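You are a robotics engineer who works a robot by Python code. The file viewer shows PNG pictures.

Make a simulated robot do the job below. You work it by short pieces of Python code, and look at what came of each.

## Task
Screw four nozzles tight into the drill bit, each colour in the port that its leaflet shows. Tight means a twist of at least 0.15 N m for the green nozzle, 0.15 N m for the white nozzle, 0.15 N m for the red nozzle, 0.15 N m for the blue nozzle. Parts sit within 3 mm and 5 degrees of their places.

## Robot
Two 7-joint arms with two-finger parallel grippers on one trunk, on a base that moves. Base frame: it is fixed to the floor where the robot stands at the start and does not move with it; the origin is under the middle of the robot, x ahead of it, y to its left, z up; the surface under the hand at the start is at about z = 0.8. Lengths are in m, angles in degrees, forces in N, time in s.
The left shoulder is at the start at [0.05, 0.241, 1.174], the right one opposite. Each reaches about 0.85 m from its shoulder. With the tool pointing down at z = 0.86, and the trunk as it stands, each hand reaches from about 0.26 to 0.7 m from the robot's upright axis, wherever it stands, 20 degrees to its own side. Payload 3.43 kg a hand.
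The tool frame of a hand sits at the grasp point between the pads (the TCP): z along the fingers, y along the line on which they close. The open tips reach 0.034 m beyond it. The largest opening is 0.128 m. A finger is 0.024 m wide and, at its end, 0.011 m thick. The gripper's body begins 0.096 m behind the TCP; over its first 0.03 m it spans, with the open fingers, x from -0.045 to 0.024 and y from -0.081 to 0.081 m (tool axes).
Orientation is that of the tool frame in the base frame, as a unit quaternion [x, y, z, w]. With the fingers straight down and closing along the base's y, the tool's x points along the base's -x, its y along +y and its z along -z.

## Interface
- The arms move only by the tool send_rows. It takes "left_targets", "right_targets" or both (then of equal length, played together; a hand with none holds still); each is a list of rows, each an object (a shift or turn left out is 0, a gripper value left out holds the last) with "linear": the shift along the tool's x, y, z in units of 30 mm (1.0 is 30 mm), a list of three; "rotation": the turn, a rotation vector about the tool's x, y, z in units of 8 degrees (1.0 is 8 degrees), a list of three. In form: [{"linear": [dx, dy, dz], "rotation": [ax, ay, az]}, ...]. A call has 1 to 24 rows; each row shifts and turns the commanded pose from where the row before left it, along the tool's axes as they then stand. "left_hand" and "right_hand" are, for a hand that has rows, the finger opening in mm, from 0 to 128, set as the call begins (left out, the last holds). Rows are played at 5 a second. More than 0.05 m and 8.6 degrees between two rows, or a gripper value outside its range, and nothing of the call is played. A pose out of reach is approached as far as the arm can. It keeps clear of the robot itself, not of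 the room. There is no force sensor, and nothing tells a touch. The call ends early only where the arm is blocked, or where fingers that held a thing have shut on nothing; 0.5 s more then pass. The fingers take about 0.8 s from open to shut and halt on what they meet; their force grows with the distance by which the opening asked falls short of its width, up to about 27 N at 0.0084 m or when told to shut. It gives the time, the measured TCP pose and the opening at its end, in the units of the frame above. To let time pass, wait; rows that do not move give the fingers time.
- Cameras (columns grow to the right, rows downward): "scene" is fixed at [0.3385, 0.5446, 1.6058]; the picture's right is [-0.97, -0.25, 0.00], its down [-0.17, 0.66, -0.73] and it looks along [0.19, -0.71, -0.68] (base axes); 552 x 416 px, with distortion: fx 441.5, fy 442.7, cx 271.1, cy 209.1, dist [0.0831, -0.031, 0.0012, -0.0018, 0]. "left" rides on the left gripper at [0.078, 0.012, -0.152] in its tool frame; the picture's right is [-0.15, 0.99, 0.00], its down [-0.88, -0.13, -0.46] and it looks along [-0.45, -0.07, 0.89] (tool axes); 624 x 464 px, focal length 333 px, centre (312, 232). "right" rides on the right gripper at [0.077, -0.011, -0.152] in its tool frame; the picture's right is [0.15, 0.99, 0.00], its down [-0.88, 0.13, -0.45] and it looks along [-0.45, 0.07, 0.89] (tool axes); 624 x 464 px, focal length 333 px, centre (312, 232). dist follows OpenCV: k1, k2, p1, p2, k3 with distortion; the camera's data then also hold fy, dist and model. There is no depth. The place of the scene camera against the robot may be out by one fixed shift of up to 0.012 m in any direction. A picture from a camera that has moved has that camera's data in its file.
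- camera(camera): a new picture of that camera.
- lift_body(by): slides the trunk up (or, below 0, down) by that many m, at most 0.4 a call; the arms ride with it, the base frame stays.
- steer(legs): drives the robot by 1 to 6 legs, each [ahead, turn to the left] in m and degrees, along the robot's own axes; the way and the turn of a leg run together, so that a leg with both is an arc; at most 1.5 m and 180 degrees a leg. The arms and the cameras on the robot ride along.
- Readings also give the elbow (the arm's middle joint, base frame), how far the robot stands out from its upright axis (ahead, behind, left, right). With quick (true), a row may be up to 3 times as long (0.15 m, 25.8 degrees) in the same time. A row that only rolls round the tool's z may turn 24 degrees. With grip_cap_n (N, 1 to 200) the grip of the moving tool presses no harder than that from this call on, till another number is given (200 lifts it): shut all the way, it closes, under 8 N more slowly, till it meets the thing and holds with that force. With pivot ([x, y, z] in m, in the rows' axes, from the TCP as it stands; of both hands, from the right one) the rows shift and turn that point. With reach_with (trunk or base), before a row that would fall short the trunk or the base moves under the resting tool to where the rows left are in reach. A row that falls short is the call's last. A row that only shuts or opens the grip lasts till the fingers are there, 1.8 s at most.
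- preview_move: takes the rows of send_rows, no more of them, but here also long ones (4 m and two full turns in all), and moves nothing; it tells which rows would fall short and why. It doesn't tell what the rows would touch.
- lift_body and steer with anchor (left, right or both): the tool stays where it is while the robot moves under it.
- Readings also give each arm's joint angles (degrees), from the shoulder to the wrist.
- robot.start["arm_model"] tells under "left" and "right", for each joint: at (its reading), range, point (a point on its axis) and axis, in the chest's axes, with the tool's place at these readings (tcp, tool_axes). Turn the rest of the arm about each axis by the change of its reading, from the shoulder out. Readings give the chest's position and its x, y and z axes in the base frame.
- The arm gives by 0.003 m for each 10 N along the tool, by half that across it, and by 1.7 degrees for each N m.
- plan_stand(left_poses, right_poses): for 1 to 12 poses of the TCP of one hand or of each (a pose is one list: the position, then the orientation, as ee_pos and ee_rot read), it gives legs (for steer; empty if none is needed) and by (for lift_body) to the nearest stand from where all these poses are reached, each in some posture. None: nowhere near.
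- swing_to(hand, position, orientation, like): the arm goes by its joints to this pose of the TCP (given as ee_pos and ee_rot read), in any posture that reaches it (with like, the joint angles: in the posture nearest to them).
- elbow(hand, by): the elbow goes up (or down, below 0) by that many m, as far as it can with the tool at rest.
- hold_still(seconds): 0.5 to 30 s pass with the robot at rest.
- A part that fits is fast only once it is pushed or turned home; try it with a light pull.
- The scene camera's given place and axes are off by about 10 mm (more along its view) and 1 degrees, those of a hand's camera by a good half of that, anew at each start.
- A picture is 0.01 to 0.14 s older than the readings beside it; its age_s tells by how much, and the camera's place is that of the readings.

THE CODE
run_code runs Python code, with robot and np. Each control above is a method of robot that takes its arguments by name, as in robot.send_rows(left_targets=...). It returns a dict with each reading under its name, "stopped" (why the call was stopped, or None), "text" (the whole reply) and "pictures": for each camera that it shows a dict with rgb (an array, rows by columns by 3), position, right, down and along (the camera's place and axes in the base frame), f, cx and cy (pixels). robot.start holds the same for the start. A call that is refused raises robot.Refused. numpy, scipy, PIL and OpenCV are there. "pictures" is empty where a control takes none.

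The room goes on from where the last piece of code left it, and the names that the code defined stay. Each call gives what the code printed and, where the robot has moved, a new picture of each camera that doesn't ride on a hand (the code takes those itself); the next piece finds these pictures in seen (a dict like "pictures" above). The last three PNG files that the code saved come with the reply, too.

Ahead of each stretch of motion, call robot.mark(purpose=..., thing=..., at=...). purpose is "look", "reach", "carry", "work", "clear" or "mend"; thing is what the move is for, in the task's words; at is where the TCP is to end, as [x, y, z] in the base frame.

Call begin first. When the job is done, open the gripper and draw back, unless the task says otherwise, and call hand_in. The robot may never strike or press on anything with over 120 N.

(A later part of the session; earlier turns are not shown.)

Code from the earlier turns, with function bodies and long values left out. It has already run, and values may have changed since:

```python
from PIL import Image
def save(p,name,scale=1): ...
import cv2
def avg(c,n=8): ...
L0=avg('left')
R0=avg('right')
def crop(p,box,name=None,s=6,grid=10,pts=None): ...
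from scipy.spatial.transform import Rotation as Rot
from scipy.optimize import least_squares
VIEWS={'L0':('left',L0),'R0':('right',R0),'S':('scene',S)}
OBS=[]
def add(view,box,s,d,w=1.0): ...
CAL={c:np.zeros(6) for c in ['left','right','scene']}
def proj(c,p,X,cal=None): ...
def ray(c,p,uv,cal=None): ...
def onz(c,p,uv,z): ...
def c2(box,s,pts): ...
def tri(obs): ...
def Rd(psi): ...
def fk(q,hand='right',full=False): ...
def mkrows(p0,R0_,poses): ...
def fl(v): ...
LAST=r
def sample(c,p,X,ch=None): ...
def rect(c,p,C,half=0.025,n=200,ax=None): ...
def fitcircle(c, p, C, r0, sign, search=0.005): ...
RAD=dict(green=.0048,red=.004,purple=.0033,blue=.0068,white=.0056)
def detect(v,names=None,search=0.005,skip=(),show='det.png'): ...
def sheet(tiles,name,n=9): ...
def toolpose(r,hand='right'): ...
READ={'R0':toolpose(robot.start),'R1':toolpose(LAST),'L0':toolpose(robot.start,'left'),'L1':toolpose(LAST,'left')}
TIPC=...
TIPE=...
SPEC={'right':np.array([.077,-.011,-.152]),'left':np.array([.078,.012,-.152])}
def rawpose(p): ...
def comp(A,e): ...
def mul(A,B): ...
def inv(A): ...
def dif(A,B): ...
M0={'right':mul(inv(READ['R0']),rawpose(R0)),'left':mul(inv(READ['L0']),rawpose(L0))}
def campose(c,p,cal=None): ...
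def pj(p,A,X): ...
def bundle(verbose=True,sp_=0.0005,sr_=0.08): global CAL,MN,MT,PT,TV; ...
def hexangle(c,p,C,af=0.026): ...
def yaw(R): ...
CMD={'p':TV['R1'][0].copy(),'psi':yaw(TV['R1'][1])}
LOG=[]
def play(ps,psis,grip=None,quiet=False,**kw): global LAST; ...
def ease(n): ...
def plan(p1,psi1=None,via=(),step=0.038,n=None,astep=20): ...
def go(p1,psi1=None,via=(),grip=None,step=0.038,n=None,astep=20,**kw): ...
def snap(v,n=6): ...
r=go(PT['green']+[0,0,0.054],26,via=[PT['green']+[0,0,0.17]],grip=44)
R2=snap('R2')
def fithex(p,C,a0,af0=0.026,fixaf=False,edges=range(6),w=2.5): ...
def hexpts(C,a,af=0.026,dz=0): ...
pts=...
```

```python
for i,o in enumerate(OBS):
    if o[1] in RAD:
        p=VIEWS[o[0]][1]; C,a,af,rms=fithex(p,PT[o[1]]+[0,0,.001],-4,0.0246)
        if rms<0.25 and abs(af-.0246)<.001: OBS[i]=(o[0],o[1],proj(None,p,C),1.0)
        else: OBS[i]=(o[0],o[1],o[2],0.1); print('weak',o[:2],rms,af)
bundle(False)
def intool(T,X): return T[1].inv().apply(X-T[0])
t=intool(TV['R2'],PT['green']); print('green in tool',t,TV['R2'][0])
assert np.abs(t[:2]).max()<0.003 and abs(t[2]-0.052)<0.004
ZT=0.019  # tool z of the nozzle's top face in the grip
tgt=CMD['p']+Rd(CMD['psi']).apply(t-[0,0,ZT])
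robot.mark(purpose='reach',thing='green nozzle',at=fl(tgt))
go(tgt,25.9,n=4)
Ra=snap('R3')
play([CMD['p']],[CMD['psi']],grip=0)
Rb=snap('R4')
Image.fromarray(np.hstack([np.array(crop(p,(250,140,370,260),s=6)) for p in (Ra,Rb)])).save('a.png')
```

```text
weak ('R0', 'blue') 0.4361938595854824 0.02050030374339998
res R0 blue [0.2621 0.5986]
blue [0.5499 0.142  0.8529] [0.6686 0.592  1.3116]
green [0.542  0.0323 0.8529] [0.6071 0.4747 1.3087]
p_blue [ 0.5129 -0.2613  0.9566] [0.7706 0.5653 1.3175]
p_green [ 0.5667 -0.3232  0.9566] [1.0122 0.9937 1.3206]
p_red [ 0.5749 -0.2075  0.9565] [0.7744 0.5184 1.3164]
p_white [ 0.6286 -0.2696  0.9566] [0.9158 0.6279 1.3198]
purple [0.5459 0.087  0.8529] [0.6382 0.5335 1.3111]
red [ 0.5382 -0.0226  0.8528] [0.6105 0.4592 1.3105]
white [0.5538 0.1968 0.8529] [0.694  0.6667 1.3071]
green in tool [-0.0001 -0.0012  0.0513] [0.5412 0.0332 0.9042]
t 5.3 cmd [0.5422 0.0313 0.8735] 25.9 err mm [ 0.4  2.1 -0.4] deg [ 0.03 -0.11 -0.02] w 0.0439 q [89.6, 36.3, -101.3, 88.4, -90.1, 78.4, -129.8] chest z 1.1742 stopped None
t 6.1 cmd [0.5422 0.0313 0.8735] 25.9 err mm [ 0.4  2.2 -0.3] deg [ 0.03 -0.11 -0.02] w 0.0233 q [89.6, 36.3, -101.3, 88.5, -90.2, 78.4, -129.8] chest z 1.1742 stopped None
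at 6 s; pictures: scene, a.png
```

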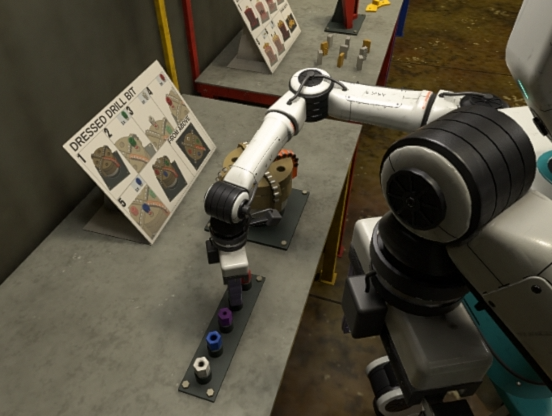

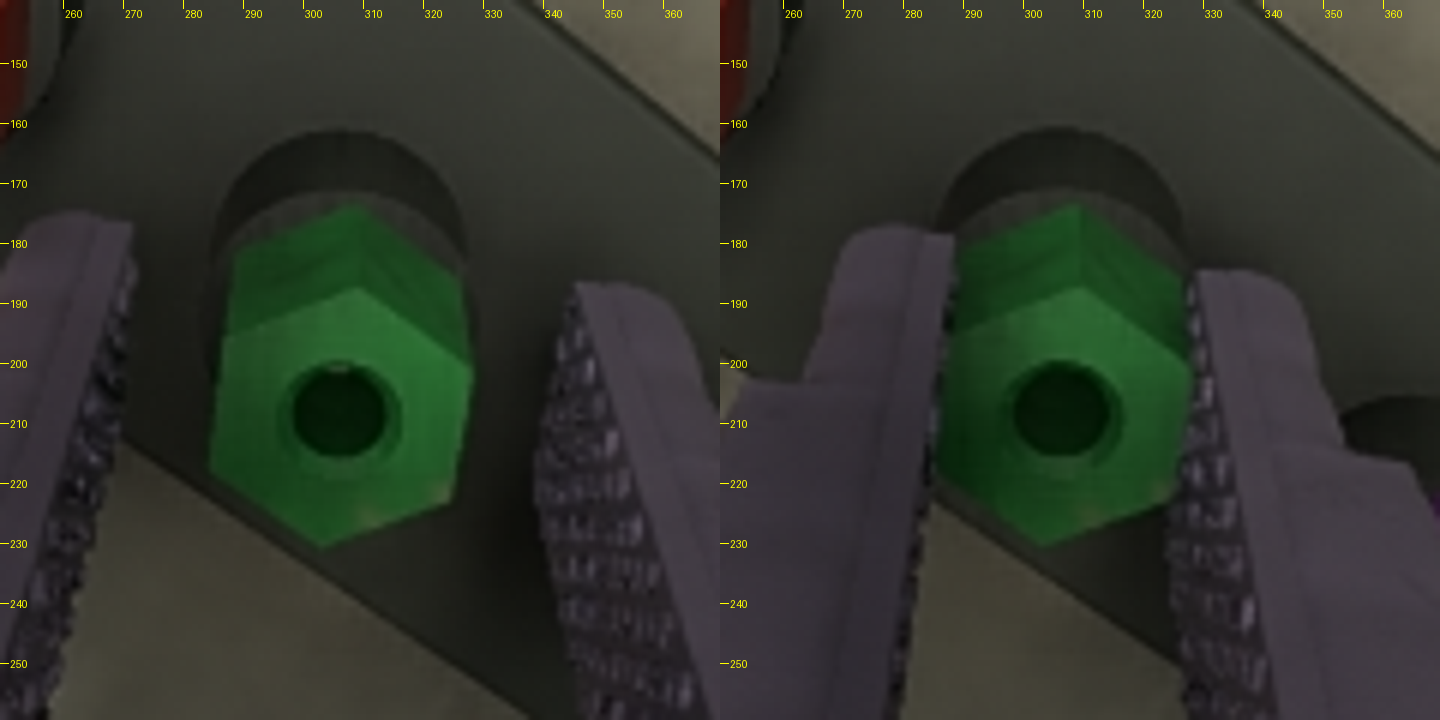

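```python
BIT=(PT['p_blue']+PT['p_white'])/2
def carryplan(k,psi,zend):
    p0=CMD['p']; p1=np.r_[PT['p_'+k][:2],zend]-OFF
    via=[p0+[0,0,.07],p0+[0,0,.14],np.r_[p0[:2],1.08],np.r_[p0[:2]*.9+p1[:2]*.1,1.12],np.r_[p1[:2],1.10]]
    ps,an=plan(p1,psi,via,step=0.04)
    # no turning till the shank is out of the sleeve
    u=np.clip((np.arange(1,len(ps)+1)-4)/(len(ps)-4),0,1); an=CMD['psi']+(psi-CMD['psi'])*(3*u*u-2*u**3)
    return ps,an
OFF=np.array([0,0.001,-0.001])
ps,an=carryplan('green',10,1.04)
print(np.c_[ps,an,np.linalg.norm(ps[:,:2]-BIT[:2],axis=1)])
def prev(seq): 
    return robot.preview_move(right_targets=mkrows(CMD['p'],Rd(CMD['psi']),[(p,Rd(a)) for p,a in seq]))['text']
print(len(ps),prev(list(zip(ps,an))+[(ps[-1]-[0,0,.03],a) for a in (10,15,20,25,30)]))
print(prev(list(zip(ps,an))+[(ps[-1]-[0,0,.03],a) for a in (10,-100,-200,-300,-320,-330,-340)]))
```

```text
[[ 0.5422  0.0313  0.8799 25.9     0.2981]
 [ 0.5422  0.0313  0.8978 25.9     0.2981]
 [ 0.5422  0.0312  0.9255 25.9     0.298 ]
 [ 0.5422  0.0299  0.9605 25.9     0.2967]
 [ 0.5426  0.0244  0.9991 25.6322  0.2912]
 [ 0.5437  0.0086  1.0353 24.8868  0.2753]
 [ 0.5457 -0.0205  1.062  23.7506  0.2462]
 [ 0.5482 -0.0569  1.0776 22.3104  0.2098]
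 [ 0.5509 -0.0957  1.0858 20.6531  0.1709]
 [ 0.5536 -0.1352  1.0892 18.8655  0.1313]
 [ 0.5564 -0.1749  1.089  17.0345  0.0917]
 [ 0.5591 -0.2144  1.0858 15.2469  0.0523]
 [ 0.5617 -0.2528  1.0795 13.5896  0.0156]
 [ 0.564  -0.2862  1.0705 12.1494  0.0219]
 [ 0.5658 -0.311   1.059  11.0132  0.0458]
 [ 0.5666 -0.3229  1.0466 10.2678  0.0577]
 [ 0.5667 -0.3242  1.041  10.      0.0589]]
17 right hand would fall short: row 22 (row 22: joint 7 at its end (1 is at the shoulder); short by 0.0 m and 5.0 degrees; another posture of the arm reaches the last pose; with reach_with the robot looks for a place from which the rows are in reach)
right hand would fall short: row 23, 24 (row 23: joint 7 at its end (1 is at the shoulder); short by 0.0 m and 10.0 degrees; another posture of the arm reaches the last pose; with reach_with the robot looks for a place from which the rows are in reach)
at 6 s; pictures: scene
```

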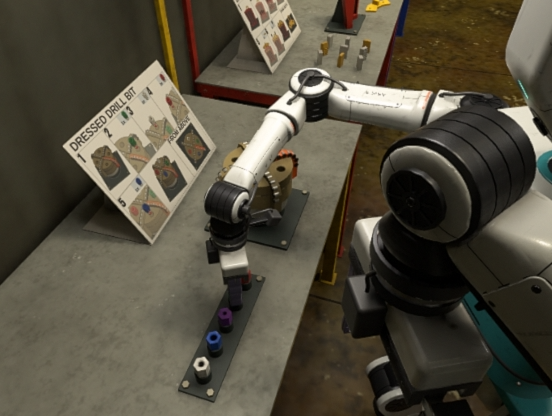

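```python
robot.mark(purpose='carry',thing='green nozzle',at=fl(PT['p_green']+[0,0,0.055]))
ps,an=carryplan('green',18,1.04)
play(ps,an)
R5=snap('R5'); S2=avg('scene'); VIEWS['S2']=('scene',S2)
save(R5,'a.png',2); crop(S2,(225,90,305,190),'b.png',9)
sheet(detect('R5',[k for k in PT if k[:2] in('p_','bb')])+detect('R3',['red','rb_nr','rb_fr']),'det.png')
```

```text
t 10.0 cmd [ 0.5667 -0.3242  1.041 ] 18.0 err mm [-0.4  2.1 -2.9] deg [0.   0.   0.19] w 0.0233 q [106.9, 84.0, -90.1, 92.3, -87.6, 106.6, -165.7] chest z 1.1733 stopped None
at 10 s; pictures: scene, a.png, b.png, det.png
```

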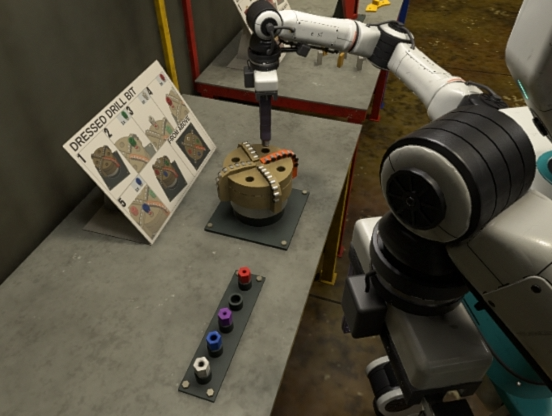

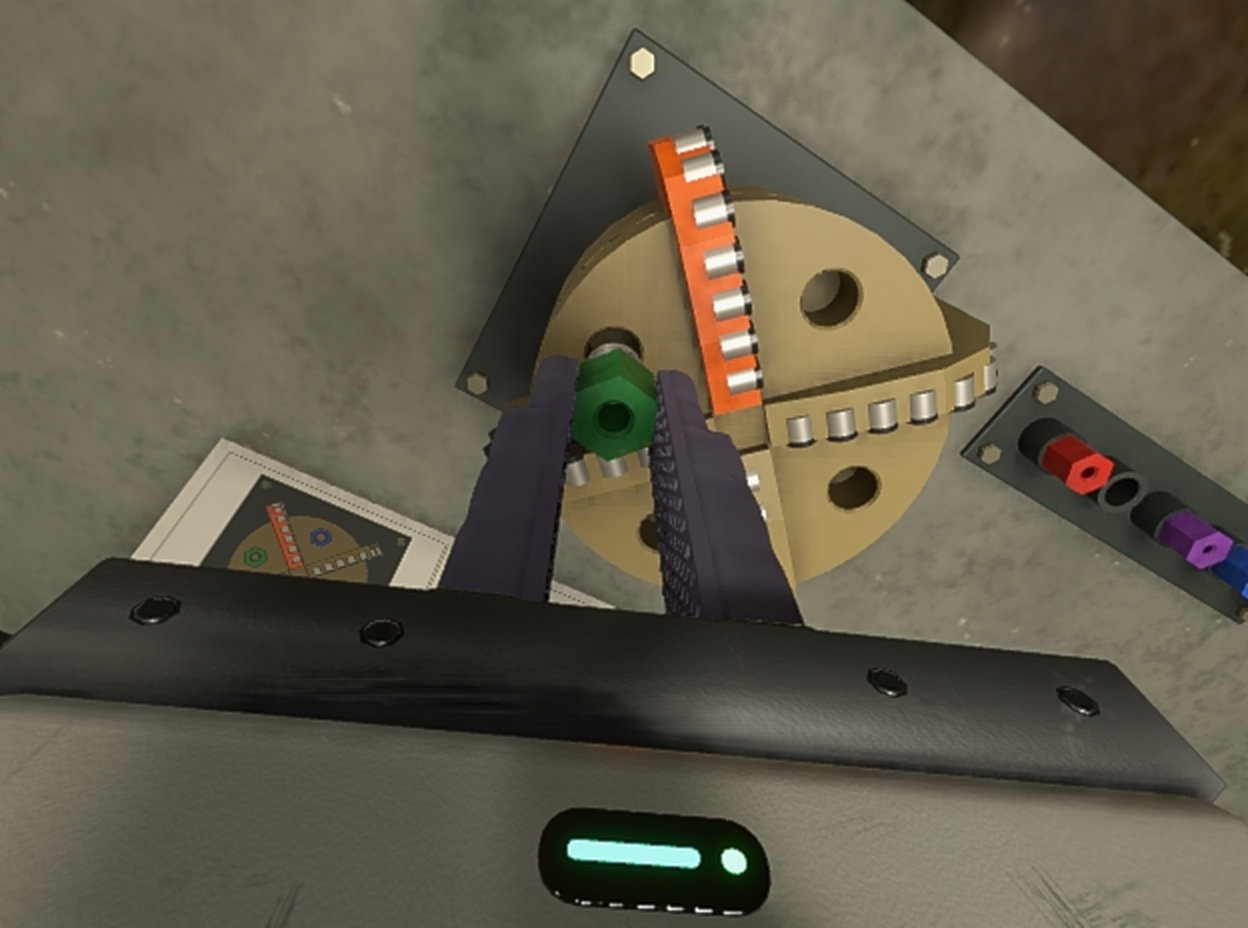

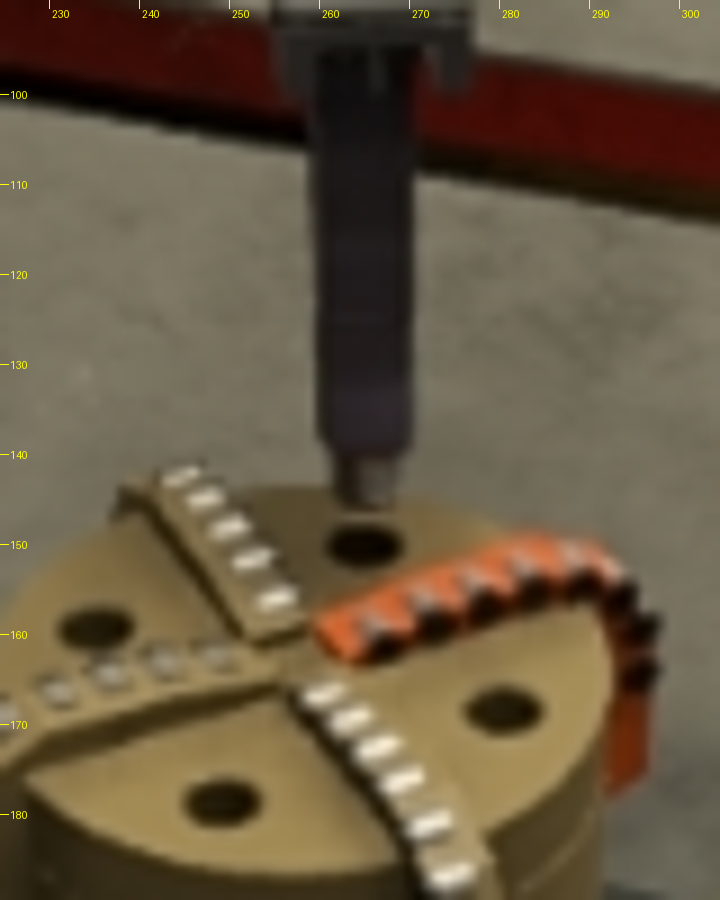

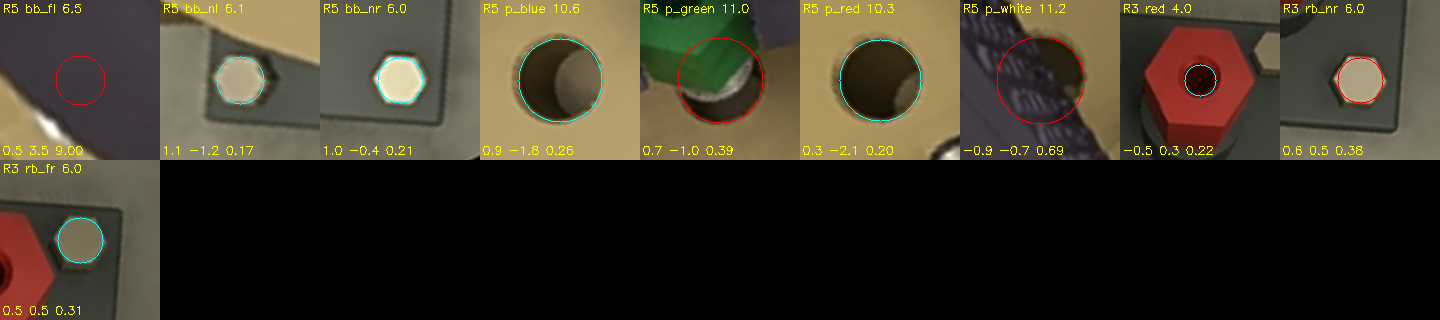

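```python
OBS[:]=[o for o in OBS if o[0]!='R3']
detect('R5',['p_blue','p_red','bb_nl','bb_nr','rb_nr','rb_fr'])
def addhex(v,ks):
    for k in ks:
        p=VIEWS[v][1]; C,_,_,_=fitcircle('right',p,PT[k],RAD[k],1)
        if 'pose' not in p: p['pose']=comp(rawpose(p),CAL['right'])
        C,a,af,rms=fithex(p,C,-4,0.0244); print(v,k,C,round(a,1),round(af*1e3,1),round(rms,2))
        if rms<.25 and abs(af-.0245)<.001: OBS.append((v,k,proj(None,p,C),1.0))
addhex('R5',['red','purple'])
bundle()
print('square',PT['p_blue']+PT['p_white']-PT['p_red'])
def toolview(p):
    # the picture in a frame fixed to the tool, z up: x=-tool x, y=tool y, z=-tool z
    q={k:p[k] for k in ('rgb','f','cx','cy')}; q['pose']=mul((np.zeros(3),Rd(0)),MT['right']); return q
def held(p,z=None,a0=30,edges=(0,2,3,5)):
    C,a,af,rms=fithex(toolview(p),np.array([0,0,-(z or ZT)]),a0,0.0243,edges=edges); return np.round(C*1e3,2),round(a-30,2),round(af*1e3,2),round(rms,2)
print(held(Ra,edges=range(6)),held(Ra),held(Rb),held(R5))
def circ(C,r,n=36): th=np.linspace(0,2*np.pi,n,endpoint=False); return C+r*np.c_[np.cos(th),np.sin(th),0*th]
tv=toolview(R5)
print('port in tool',intool(TV['R5'],PT['p_green']),TV['R5'][0])
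pts=np.vstack([proj(None,R5,circ(PT['p_green'],.0105)),proj(None,tv,hexpts(np.array([0,0,-ZT]),30,.0243)),proj(None,tv,hexpts(np.array([0,0,-ZT-.026]),30,.0243)),proj(None,tv,circ(np.array([0,0,-.067]),.009,18))])
Image.fromarray(np.hstack([np.array(crop(R5,(275,155,335,235),s=12,pts=q)) for q in (None,pts)])).save('a.png')
crop(R5,(390,125,445,175),'b.png',14,pts=proj(None,R5,np.vstack([circ(PT['p_blue'],.0105),circ(PT['p_blue']-[0,0,.024],.0105,18)])))
```

```text
R5 red [ 0.539  -0.0244  0.8528] -4.1 24.7 0.08
R5 purple [0.5468 0.0847 0.8529] -4.1 24.7 0.1
L0 read err [-0.7896 -0.4836 -0.1317] [ 0.0014  0.0971 -0.0178] cam err [-0.0591  0.6003 -0.0359] [ 0.0384  0.0111 -0.0409]
R0 read err [ 0.036   0.7184 -0.1122] [-0.0317 -0.0446  0.1286] cam err [ 0.2467 -0.15    0.089 ] [ 0.0038 -0.1147  0.0389]
res R0 blue [0.2564 0.5823]
L1 read err [ 0.1001 -0.5649 -0.3951] [-0.1412  0.0144 -0.0398] cam err [-0.7184  0.1691 -0.0926] [-0.0208 -0.0217  0.0424]
R1 read err [-0.1274  0.0762  0.1435] [ 0.1457 -0.022  -0.0383] cam err [ 0.7524  0.2401 -0.5848] [ 0.0241  0.073  -0.0663]
R2 read err [-0.1702  0.7417  0.1252] [ 0.0212  0.1362 -0.0434] cam err [ 0.0846  0.2638 -0.1585] [-0.0056  0.0325 -0.0058]
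R5 read err [ 0.3084 -1.3561 -0.2002] [-0.0697 -0.0055 -0.0401] cam err [-0.7558 -0.4325  0.6787] [-0.0296 -0.025   0.008 ]
tips [ 0.1  0.3 -0.2 -0.5 -0.3  0.1  0.2  0.3 -0.1 -0.1  0.2  0.2  0.1 -0.1 -0.1  0.1] [-0.6048 -0.0138  0.0294]
cost 43.61359332268327 265 121
left [ 2.9706 -4.4531  5.7212] [-0.4377  0.2489 -0.0344]
right [ 0.3624  5.0848 -6.4451] [0.1643 0.6656 0.6191]
scene [ 1.6799 -1.2368 -8.8833] [-0.619   0.5308  0.4797]
blue [0.5497 0.1424 0.8526] [0.6387 0.563  1.2378]
green [0.5419 0.0327 0.8526] [0.5637 0.4476 1.235 ]
p_blue [ 0.5133 -0.2613  0.9556] [0.5267 0.4079 1.173 ]
p_green [ 0.5671 -0.3232  0.9556] [0.7565 0.8837 1.1768]
p_red [ 0.5752 -0.2073  0.9555] [0.5389 0.3988 1.1703]
p_white [ 0.629  -0.2694  0.9556] [0.6361 0.4686 1.1771]
purple [0.5458 0.0875 0.8526] [0.5996 0.5058 1.2387]
red [ 0.5381 -0.0222  0.8526] [0.5474 0.421  1.2331]
white [0.5535 0.1973 0.8526] [0.659  0.6272 1.2346]
square [ 0.5671 -0.3233  0.9557]
(array([  0.54,  -0.06, -19.  ]), np.float64(0.17), np.float64(24.21), np.float64(0.11)) (array([  0.55,  -0.06, -19.  ]), np.float64(0.34), np.float64(24.2), np.float64(0.09)) (array([  0.38,   0.15, -19.  ]), np.float64(-0.12), np.float64(24.11), np.float64(0.14)) (array([  0.41,  -0.05, -19.  ]), np.float64(0.15), np.float64(24.1), np.float64(0.19))
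port in tool [-0.0007 -0.      0.0827] [ 0.5664 -0.3235  1.0383]
at 10 s; pictures: a.png, b.png
```

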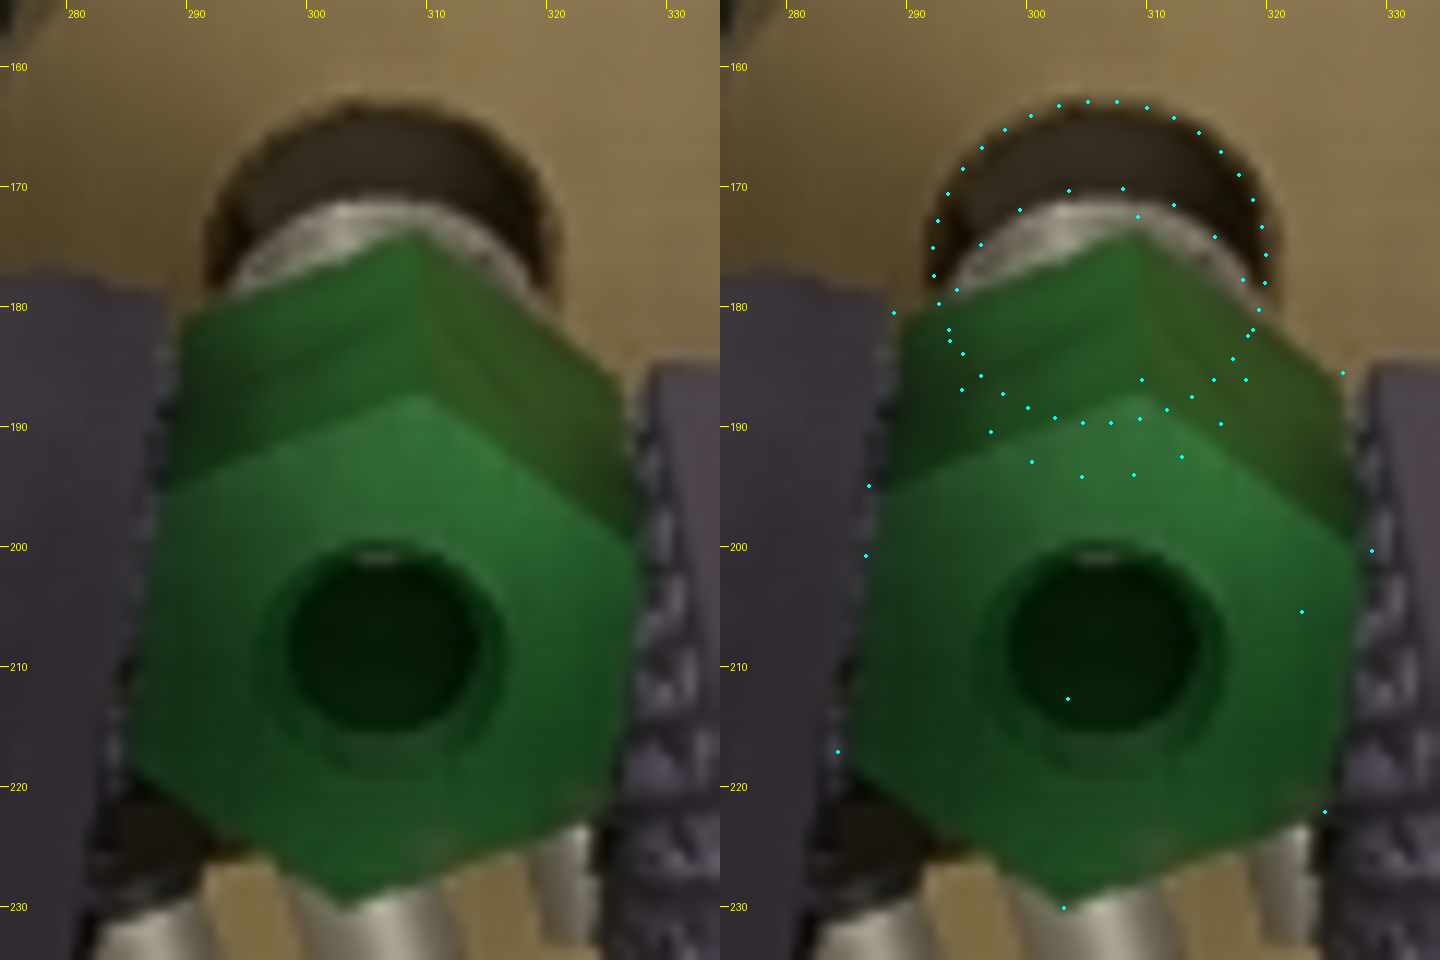

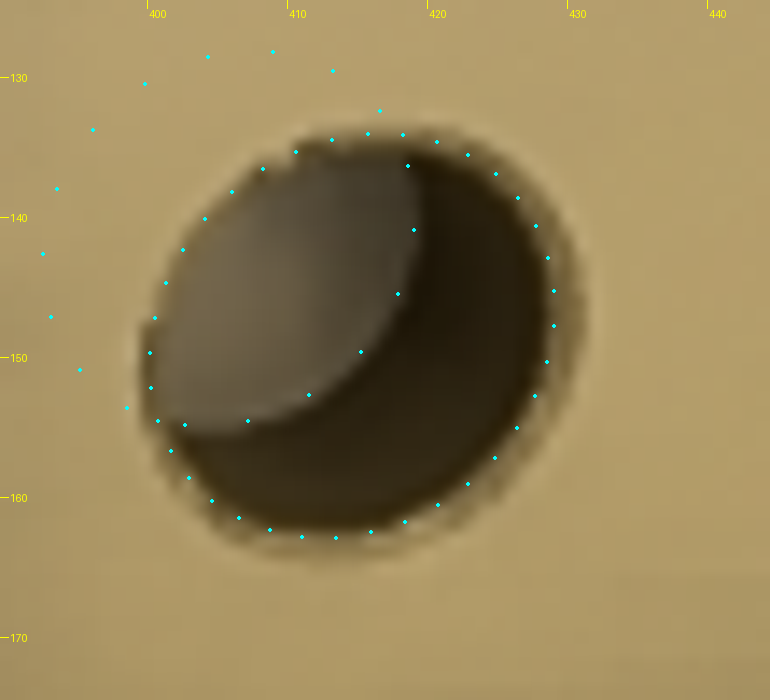

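```python
CH=(np.array([0.0003,-0.0005,1.1742]),Rot.from_euler('z',23.86,degrees=True))
NS=[10]
def status(n=3,pr=True):
    NS[0]+=1; v='R%d'%NS[0]; p=snap(v,n); p['name']=v
    T1=toolpose(LAST); T2=mul(rawpose(p),inv(MN['right'])); a,R=fk(LAST['right_joint angles']); T3=mul(CH,(a,Rot.from_matrix(R)))
    wrap=lambda a:(a+180)%360-180
    p['T']=((T1[0]+T2[0])/2,Rot.concatenate([T1[1],T2[1],T2[1]]).mean())
    if pr: print(v,'cmd',CMD['p'],round(CMD['psi'],1),'| d mm: read',np.round((T1[0]-CMD['p'])*1e3,1),'cam',np.round((T2[0]-CMD['p'])*1e3,1),'fk',np.round((T3[0]-CMD['p'])*1e3,1),'| dyaw',[round(float(wrap(yaw(T[1])-CMD['psi'])),2) for T in (T1,T2,T3)],'w',LAST['right_grip_width'],'j7',LAST['right_joint angles'][6])
    return p
def strip(ps,name='a.png',box=(265,145,345,245),s=6): Image.fromarray(np.hstack([np.array(crop(p,box,s=s)) for p in ps])).save(name)
for c_,r_ in LOG:
    a,R=fk(r_['right_joint angles']); print((mul(CH,(a,Rot.from_matrix(R)))[0]-c_['p'])*1e3, r_['chest position'])
A0=status()
tgt=CMD['p']+Rd(CMD['psi']).apply([-0.0004,0.0002,0.022])
go(tgt,n=5,quiet=True); A1=status(); print(held(A1))
strip([A0,A1])
```

```text
[-0.0298  1.3313 -1.3373] [0.0001, -0.0011, 1.1742]
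[-0.6192  0.7093 -1.0358] [0.0001, -0.0012, 1.1742]
[-0.8075  0.7925 -1.0419] [-0.0, -0.0011, 1.1742]
[-0.2193  0.8025 -0.948 ] [0.0002, 0.0002, 1.1733]
R11 cmd [ 0.5667 -0.3242  1.041 ] 18.0 | d mm: read [-0.4  2.1 -2.9] cam [ 0.1 -0.1 -3.5] fk [-0.2  0.8 -0.9] | dyaw [0.19, 0.21, 0.18] w 0.0233 j7 -165.7
R12 cmd [ 0.567  -0.3239  1.019 ] 18.0 | d mm: read [-0.8  1.2 -0.3] cam [-0.4  0.2 -2.2] fk [-0.9  0.9 -0.5] | dyaw [0.19, 0.27, 0.08] w 0.0233 j7 -165.5
(array([  0.43,   0.13, -19.  ]), np.float64(-0.28), np.float64(24.16), np.float64(0.17))
at 11 s; pictures: scene, a.png
```

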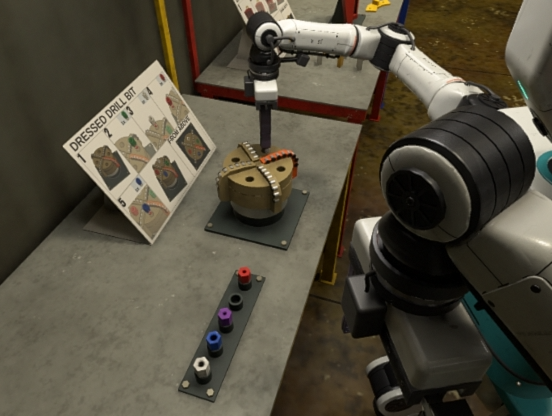

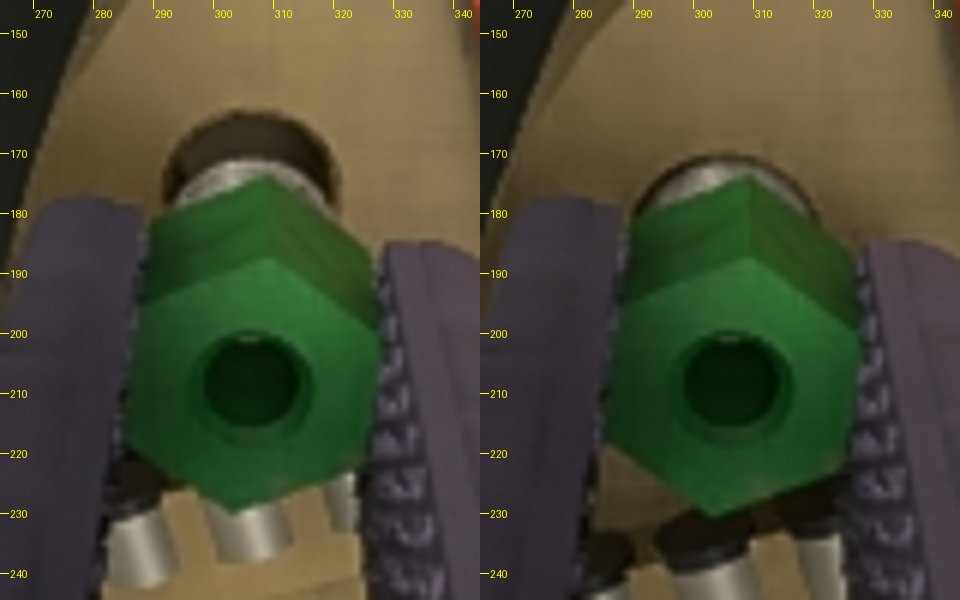

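```python
BIT=(PT['p_blue']+PT['p_white'])/2; ZF=BIT[2]+0.001
BANG=np.degrees(np.arctan2(*(PT['p_white']-PT['p_blue'])[[1,0]])); print(BIT,BANG)
def handmask(w):
    m=np.zeros((464,624),np.uint8); cv2.fillPoly(m,[np.int32([(0,272),(60,272),(560,322),(624,340),(624,464),(0,464)])],1)
    for sy in (-1,1):
        X=np.array([[x,sy*(w/2+y),z] for x in (-.014,.014) for y,z in ((-.001,.036),(.012,.036),(.022,-.002),(.028,-.08),(-.001,-.08))])
        cv2.fillConvexPoly(m,cv2.convexHull(np.int32(pj(R0,MT['right'],X))),1)
    return cv2.dilate(m,np.ones((7,7),np.uint8))
FILLED=['green']
def edgepts(p,C,r,th,win,mask):
    U=np.c_[np.cos(th),np.sin(th),0*th]; uv=proj(None,p,C+U*r); ok=(uv[:,0]>6)&(uv[:,0]<617)&(uv[:,1]>6)&(uv[:,1]<457)
    ok[ok]=mask[uv[ok,1].astype(int),uv[ok,0].astype(int)]==0; U=U[ok]
    if len(U)==0: return np.zeros((0,2))
    t=np.linspace(-win,win,41); X=C+U[:,None]*(r+t)[None,:,None]; tm=(t[1:]+t[:-1])/2
    D=sum(np.diff(sample(None,p,X,p['rgb'][...,i].astype(float)),axis=1)**2 for i in range(3))
    e=r+(D**1.5*tm).sum(1)/((D**1.5).sum(1)+1e-9); g=np.sqrt(D).sum(1)>25
    return proj(None,p,C+U*e[:,None])[g]
thr=np.radians(np.array([a for a in np.arange(0,360,1.) if abs((a+45)%90-45)<26])+BANG)
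def fullmask(p,w):
    m=handmask(w)
    for k in FILLED:
        X=np.vstack([circ(PT['p_'+k],.018),circ(PT['p_'+k]+[0,0,.045],.018)]); cv2.fillConvexPoly(m,cv2.convexHull(np.int32(proj(None,p,X))),1)
    return m
RC=np.r_[BIT[:2],ZF]; RR=0.09
for win in (.005,.002,.0012):
    e=edgepts(R5,RC,RR,thr,win,fullmask(R5,.0233)); Q=onz(None,R5,e,ZF)
    s=least_squares(lambda x:(np.linalg.norm(Q[:,:2]-x[:2],axis=1)-x[2])*1e3,np.r_[RC[:2],RR],loss='cauchy',f_scale=.2); RC=np.r_[s.x[:2],ZF]; RR=s.x[2]; print(RC,RR,len(e),np.median(abs(s.fun)))
def vpose(p,w=None,pr=True):
    w=w or LAST['right_grip_width']; T0=p['T']; x=np.zeros(6)
    for win in (.003,.0016,.0012):
        p['pose']=mul(comp(T0,x),MT['right']); m=fullmask(p,w)
        E=[(RC,RR,edgepts(p,RC,RR,thr,win,m),1)]+[(PT['p_'+k],.0105,edgepts(p,PT['p_'+k],.0105,np.radians(np.arange(0,360,12)),win,m),.6) for k in ['green','white','red','blue'] if k not in FILLED]
        E=[e for e in E if len(e[2])>1]
        def f(x):
            q={k:p[k] for k in ('f','cx','cy')}; q['pose']=mul(comp(T0,x),MT['right'])
            return np.concatenate([(np.linalg.norm(onz(None,q,e,C[2])-C,axis=1)-r)/0.0003*ww for C,r,e,ww in E]+[x[:3]/.003,x[3:]/np.radians(.05)]*2)
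        s=least_squares(f,x,loss='soft_l1',x_scale=1e-3); x=s.x
    T=comp(T0,x); p['Tv']=T; p['pose']=mul(T,MT['right']); p['E']=np.vstack([e[2] for e in E])
    if pr: print('  visual',p['name'],T[0],'d mm',np.round((T[0]-p['cmd']['p'])*1e3,2),'n',len(s.fun)-12,'med',round(np.median(abs(s.fun))*.3,2),'sd',np.round(np.sqrt(np.diag(np.linalg.inv(s.jac.T@s.jac)))[:3]*1e3,2))
    return T
vpose(A0);vpose(A1)
crop(A1,(200,60,560,320),'a.png',4,grid=20,pts=A1['E'])
```

```text
[ 0.5712 -0.2653  0.9556] -4.007157919825945
[ 0.5715 -0.2646  0.9566] 0.08921683920349155 112 2.6811825625446124
[ 0.5586 -0.2715  0.9566] 0.07939048946466248 32 0.19761357503125798
[ 0.5571 -0.2718  0.9566] 0.07884005716584992 59 0.13904858715889368
  visual R11 [ 0.5672 -0.3235  1.0391] d mm [ 0.5   0.63 -1.87] n 144 med 0.25 sd [0.12 0.08 0.19]
  visual R12 [ 0.5667 -0.3224  1.0179] d mm [-0.24  1.42 -1.11] n 154 med 0.19 sd [0.09 0.08 0.17]
at 11 s; pictures: a.png
```

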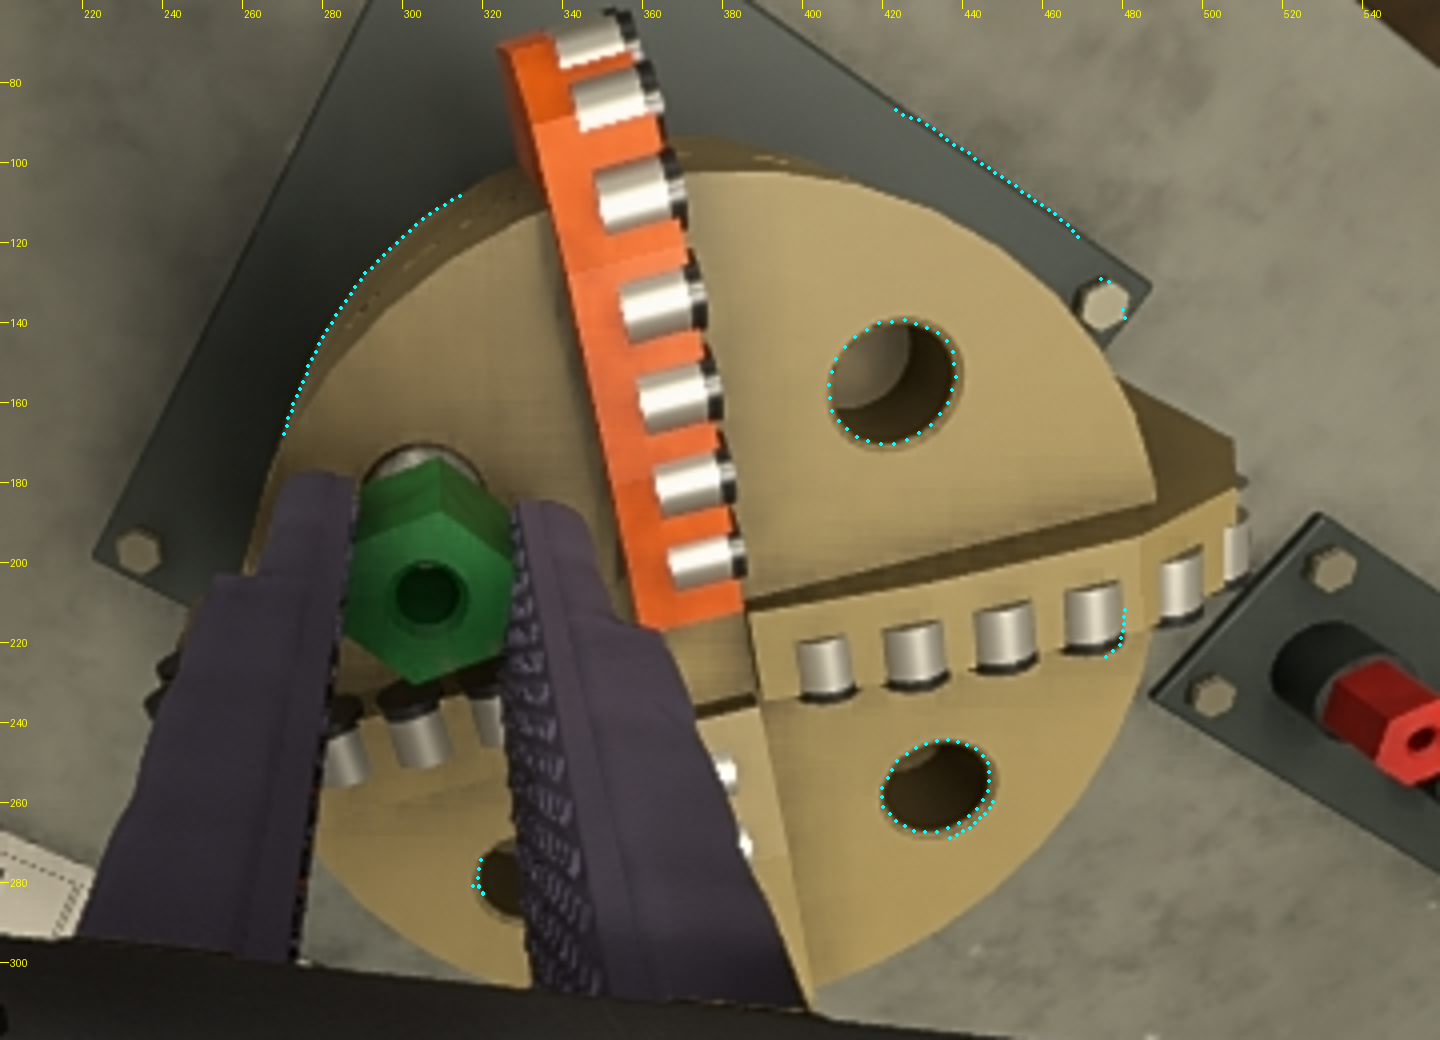

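```python
def edgepts(p,C,r,th,win,mask):
    U=np.c_[np.cos(th),np.sin(th),0*th]; uv=proj(None,p,C+U*r); ok=(uv[:,0]>6)&(uv[:,0]<617)&(uv[:,1]>6)&(uv[:,1]<457)
    ok[ok]=mask[uv[ok,1].astype(int),uv[ok,0].astype(int)]==0; U=U[ok]
    if len(U)==0: return np.zeros((0,2))
    t=np.linspace(-win,win,41); X=C+U[:,None]*(r+t)[None,:,None]; tm=(t[1:]+t[:-1])/2
    im=p['rgb'].astype(float); ch=im[...,0]-0.8*im[...,2]
    D=np.clip((-1 if r>.03 else 1)*np.diff(sample(None,p,X,ch),axis=1),0,None)
    e=r+(D**3*tm).sum(1)/((D**3).sum(1)+1e-9); g=D.sum(1)>14
    return proj(None,p,C+U*e[:,None])[g]
RC=np.r_[BIT[:2],ZF]; RR=np.linalg.norm(onz(None,A1,[410,103],ZF)-RC); print(RR)
for win in (.002,.0012):
    e=edgepts(R5,RC,RR,thr,win,fullmask(R5,.0233)); Q=onz(None,R5,e,ZF)
    s=least_squares(lambda x:(np.linalg.norm(Q[:,:2]-x[:2],axis=1)-x[2])*1e3,np.r_[RC[:2],RR],loss='cauchy',f_scale=.2); RC=np.r_[s.x[:2],ZF]; RR=s.x[2]; print(RC,RR,len(e),np.median(abs(s.fun)))
vpose(A0);vpose(A1)
crop(A1,(200,60,560,320),'a.png',3,grid=20,pts=A1['E'])
```

```text
0.08449698501513986
[ 0.5711 -0.2651  0.9566] 0.08382312130811025 155 0.0801366598808112
[ 0.5711 -0.265   0.9566] 0.08378540461595486 154 0.06879992959154396
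  visual R11 [ 0.5664 -0.3234  1.0383] d mm [-0.31  0.81 -2.73] n 218 med 0.07 sd [0.08 0.08 0.1 ]
  visual R12 [ 0.5664 -0.3224  1.0173] d mm [-0.57  1.49 -1.67] n 193 med 0.07 sd [0.07 0.08 0.11]
at 11 s; pictures: a.png
```

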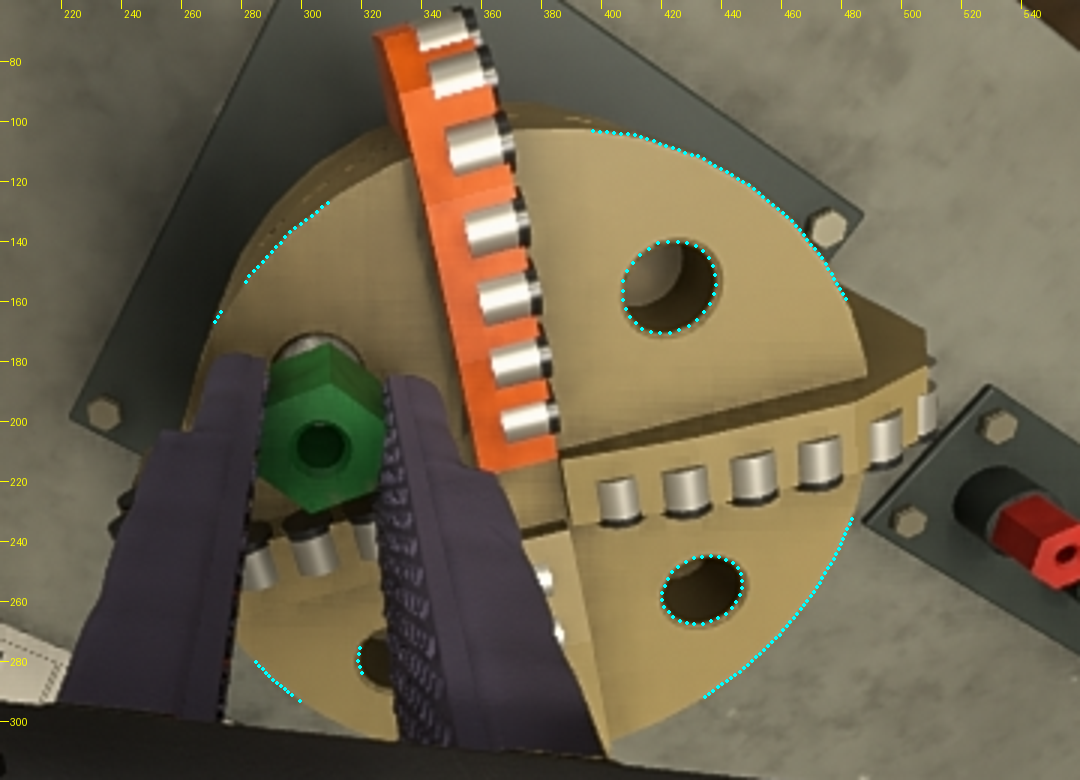

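```python
go(CMD['p']+[0.0002,-0.0006,-0.007],n=3,quiet=True); A2=status(); vpose(A2); print(held(A2))
strip([A0,A1,A2])
```

```text
R13 cmd [ 0.5672 -0.3245  1.012 ] 18.0 | d mm: read [-0.3  0.8 -1.9] cam [-0.7  0.2 -1.2] fk [-0.4  0.9 -0.2] | dyaw [0.19, 0.25, 0.13] w 0.0233 j7 -165.7
  visual R13 [ 0.5667 -0.3232  1.0101] d mm [-0.46  1.29 -1.85] n 184 med 0.07 sd [0.07 0.08 0.12]
(array([  0.27,   0.15, -19.  ]), np.float64(0.05), np.float64(24.08), np.float64(0.12))
at 12 s; pictures: scene, a.png
```

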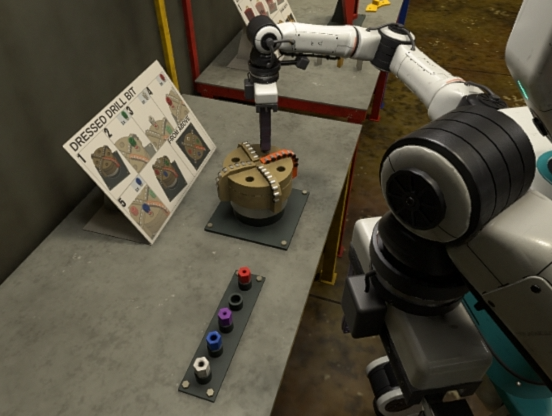

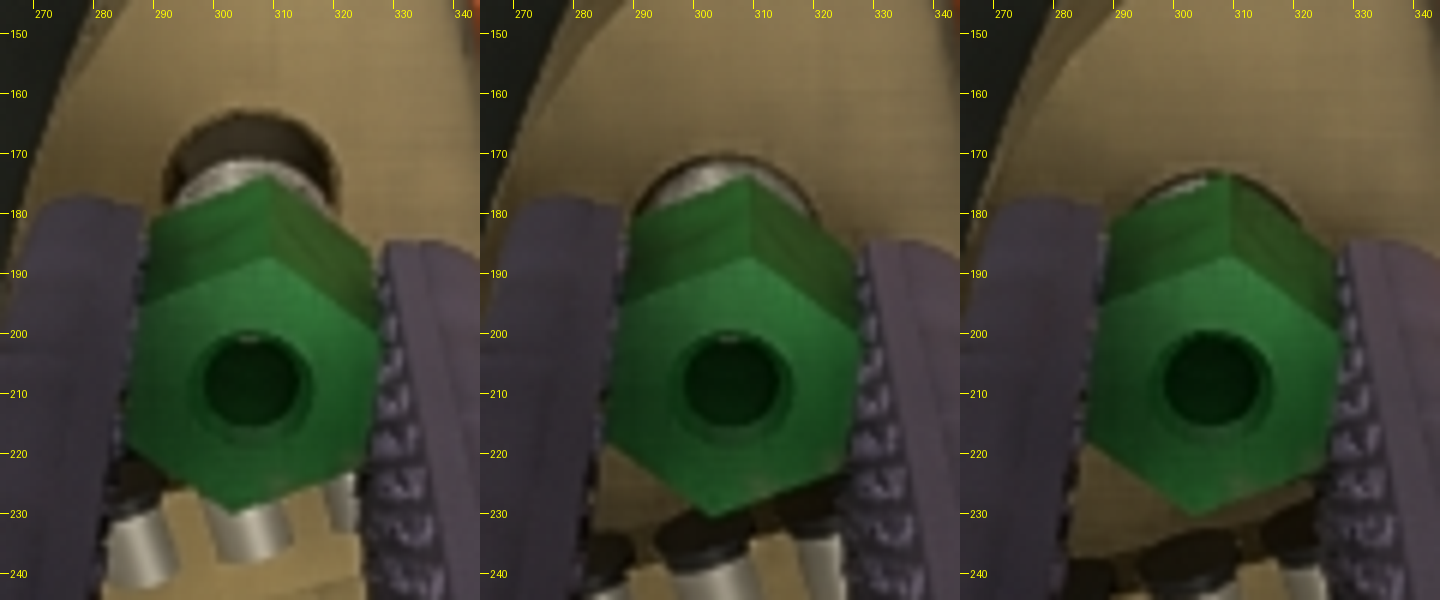

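```python
go(CMD['p']+[0,0,-0.007],n=3,quiet=True); A3=status(); vpose(A3); print(held(A3))
strip([A1,A2,A3])
```

```text
R14 cmd [ 0.5672 -0.3245  1.005 ] 18.0 | d mm: read [-0.4  0.9  5. ] cam [-0.8  0.2  5.9] fk [0.1 0.8 5.7] | dyaw [0.19, 0.25, 0.13] w 0.0233 j7 -165.8
  visual R14 [ 0.5667 -0.3231  1.0101] d mm [-0.52  1.33  5.08] n 183 med 0.07 sd [0.07 0.08 0.12]
(array([  0.27,   0.16, -19.  ]), np.float64(0.12), np.float64(24.07), np.float64(0.11))
at 13 s; pictures: scene, a.png
```

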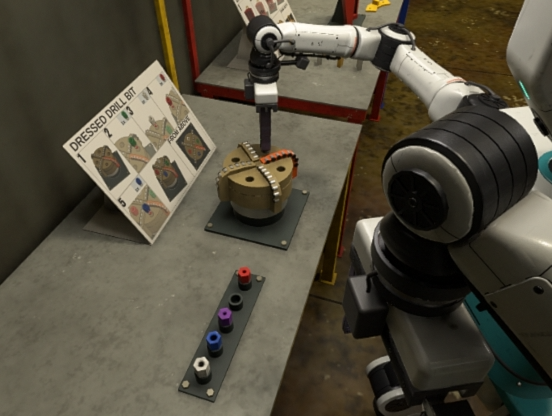

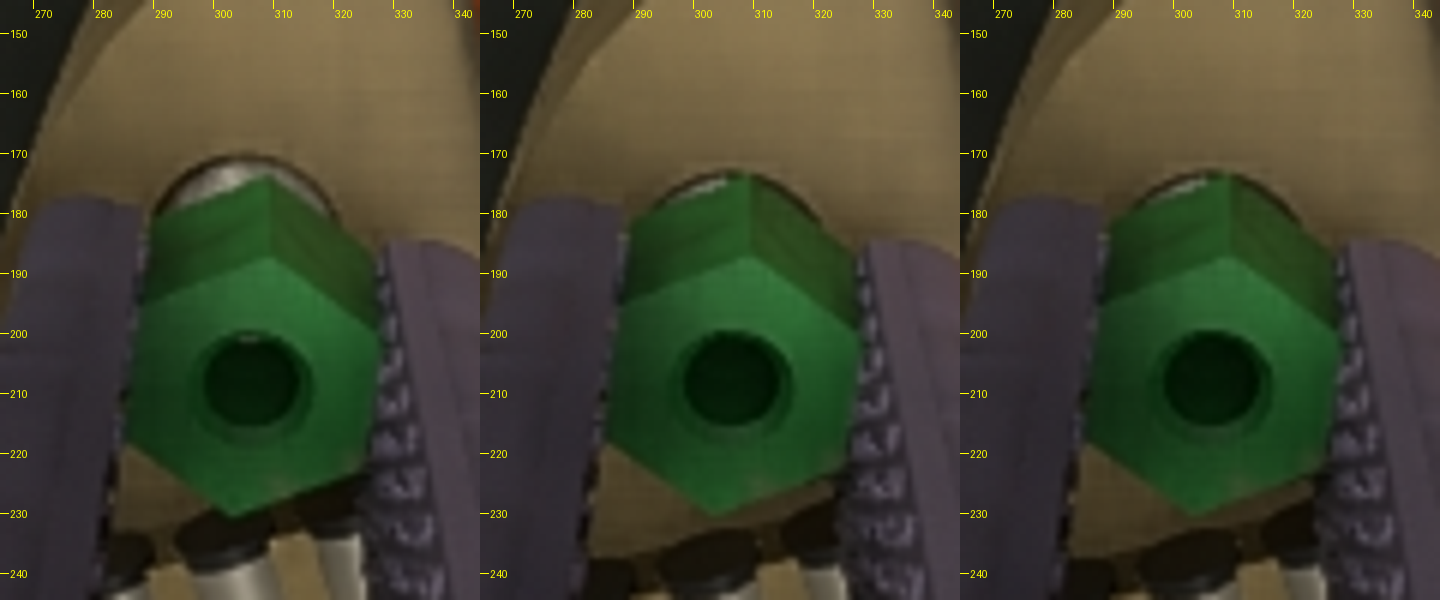

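```python
DXY=np.array([-0.0005,0.0012]); HOFF=np.array([0.00027,0.00015])
def screw(k,dpsi,z1,astep=21,n=None,grip=None,**kw):
    n=n or int(max(2,np.ceil(abs(dpsi)/astep)+2))
    v=np.ones(n); v[[0,-1]]=0.35
    if n>4: v[[1,-2]]=0.75
    u=np.cumsum(v)/v.sum(); an=CMD['psi']+dpsi*u
    def xy(a): return PT['p_'+k][:2]-DXY-Rot.from_euler('z',a,degrees=True).apply(np.r_[HOFF,0])[:2]
    e0=CMD['p'][:2]-xy(CMD['psi'])
    ps=np.array([np.r_[xy(a)+e0*(1-t),CMD['p'][2]+(z1-CMD['p'][2])*t] for a,t in zip(an,u)])
    return play(ps,an,grip=grip,quiet=True,**kw)
robot.mark(purpose='work',thing='green nozzle',at=fl(np.r_[PT['p_green'][:2],1.002]))
screw('green',-150,1.0055); A4=status(); vpose(A4); print(held(A4))
save(A4,'a.png',2); strip([A3,A4],'b.png')
```

```text
R15 cmd [ 0.5677 -0.3241  1.0055] -132.0 | d mm: read [-0.9  0.6  4.4] cam [-0.4  1.5  3.3] fk [-1.   0.1  3.5] | dyaw [-0.1, -0.15, -0.2] w 0.0233 j7 -15.4
  visual R15 [ 0.5672 -0.3224  1.0092] d mm [-0.41  1.74  3.72] n 169 med 0.08 sd [0.08 0.07 0.09]
(array([  0.25,   0.08, -19.  ]), np.float64(0.01), np.float64(24.03), np.float64(0.14))
at 15 s; pictures: scene, a.png, b.png
```

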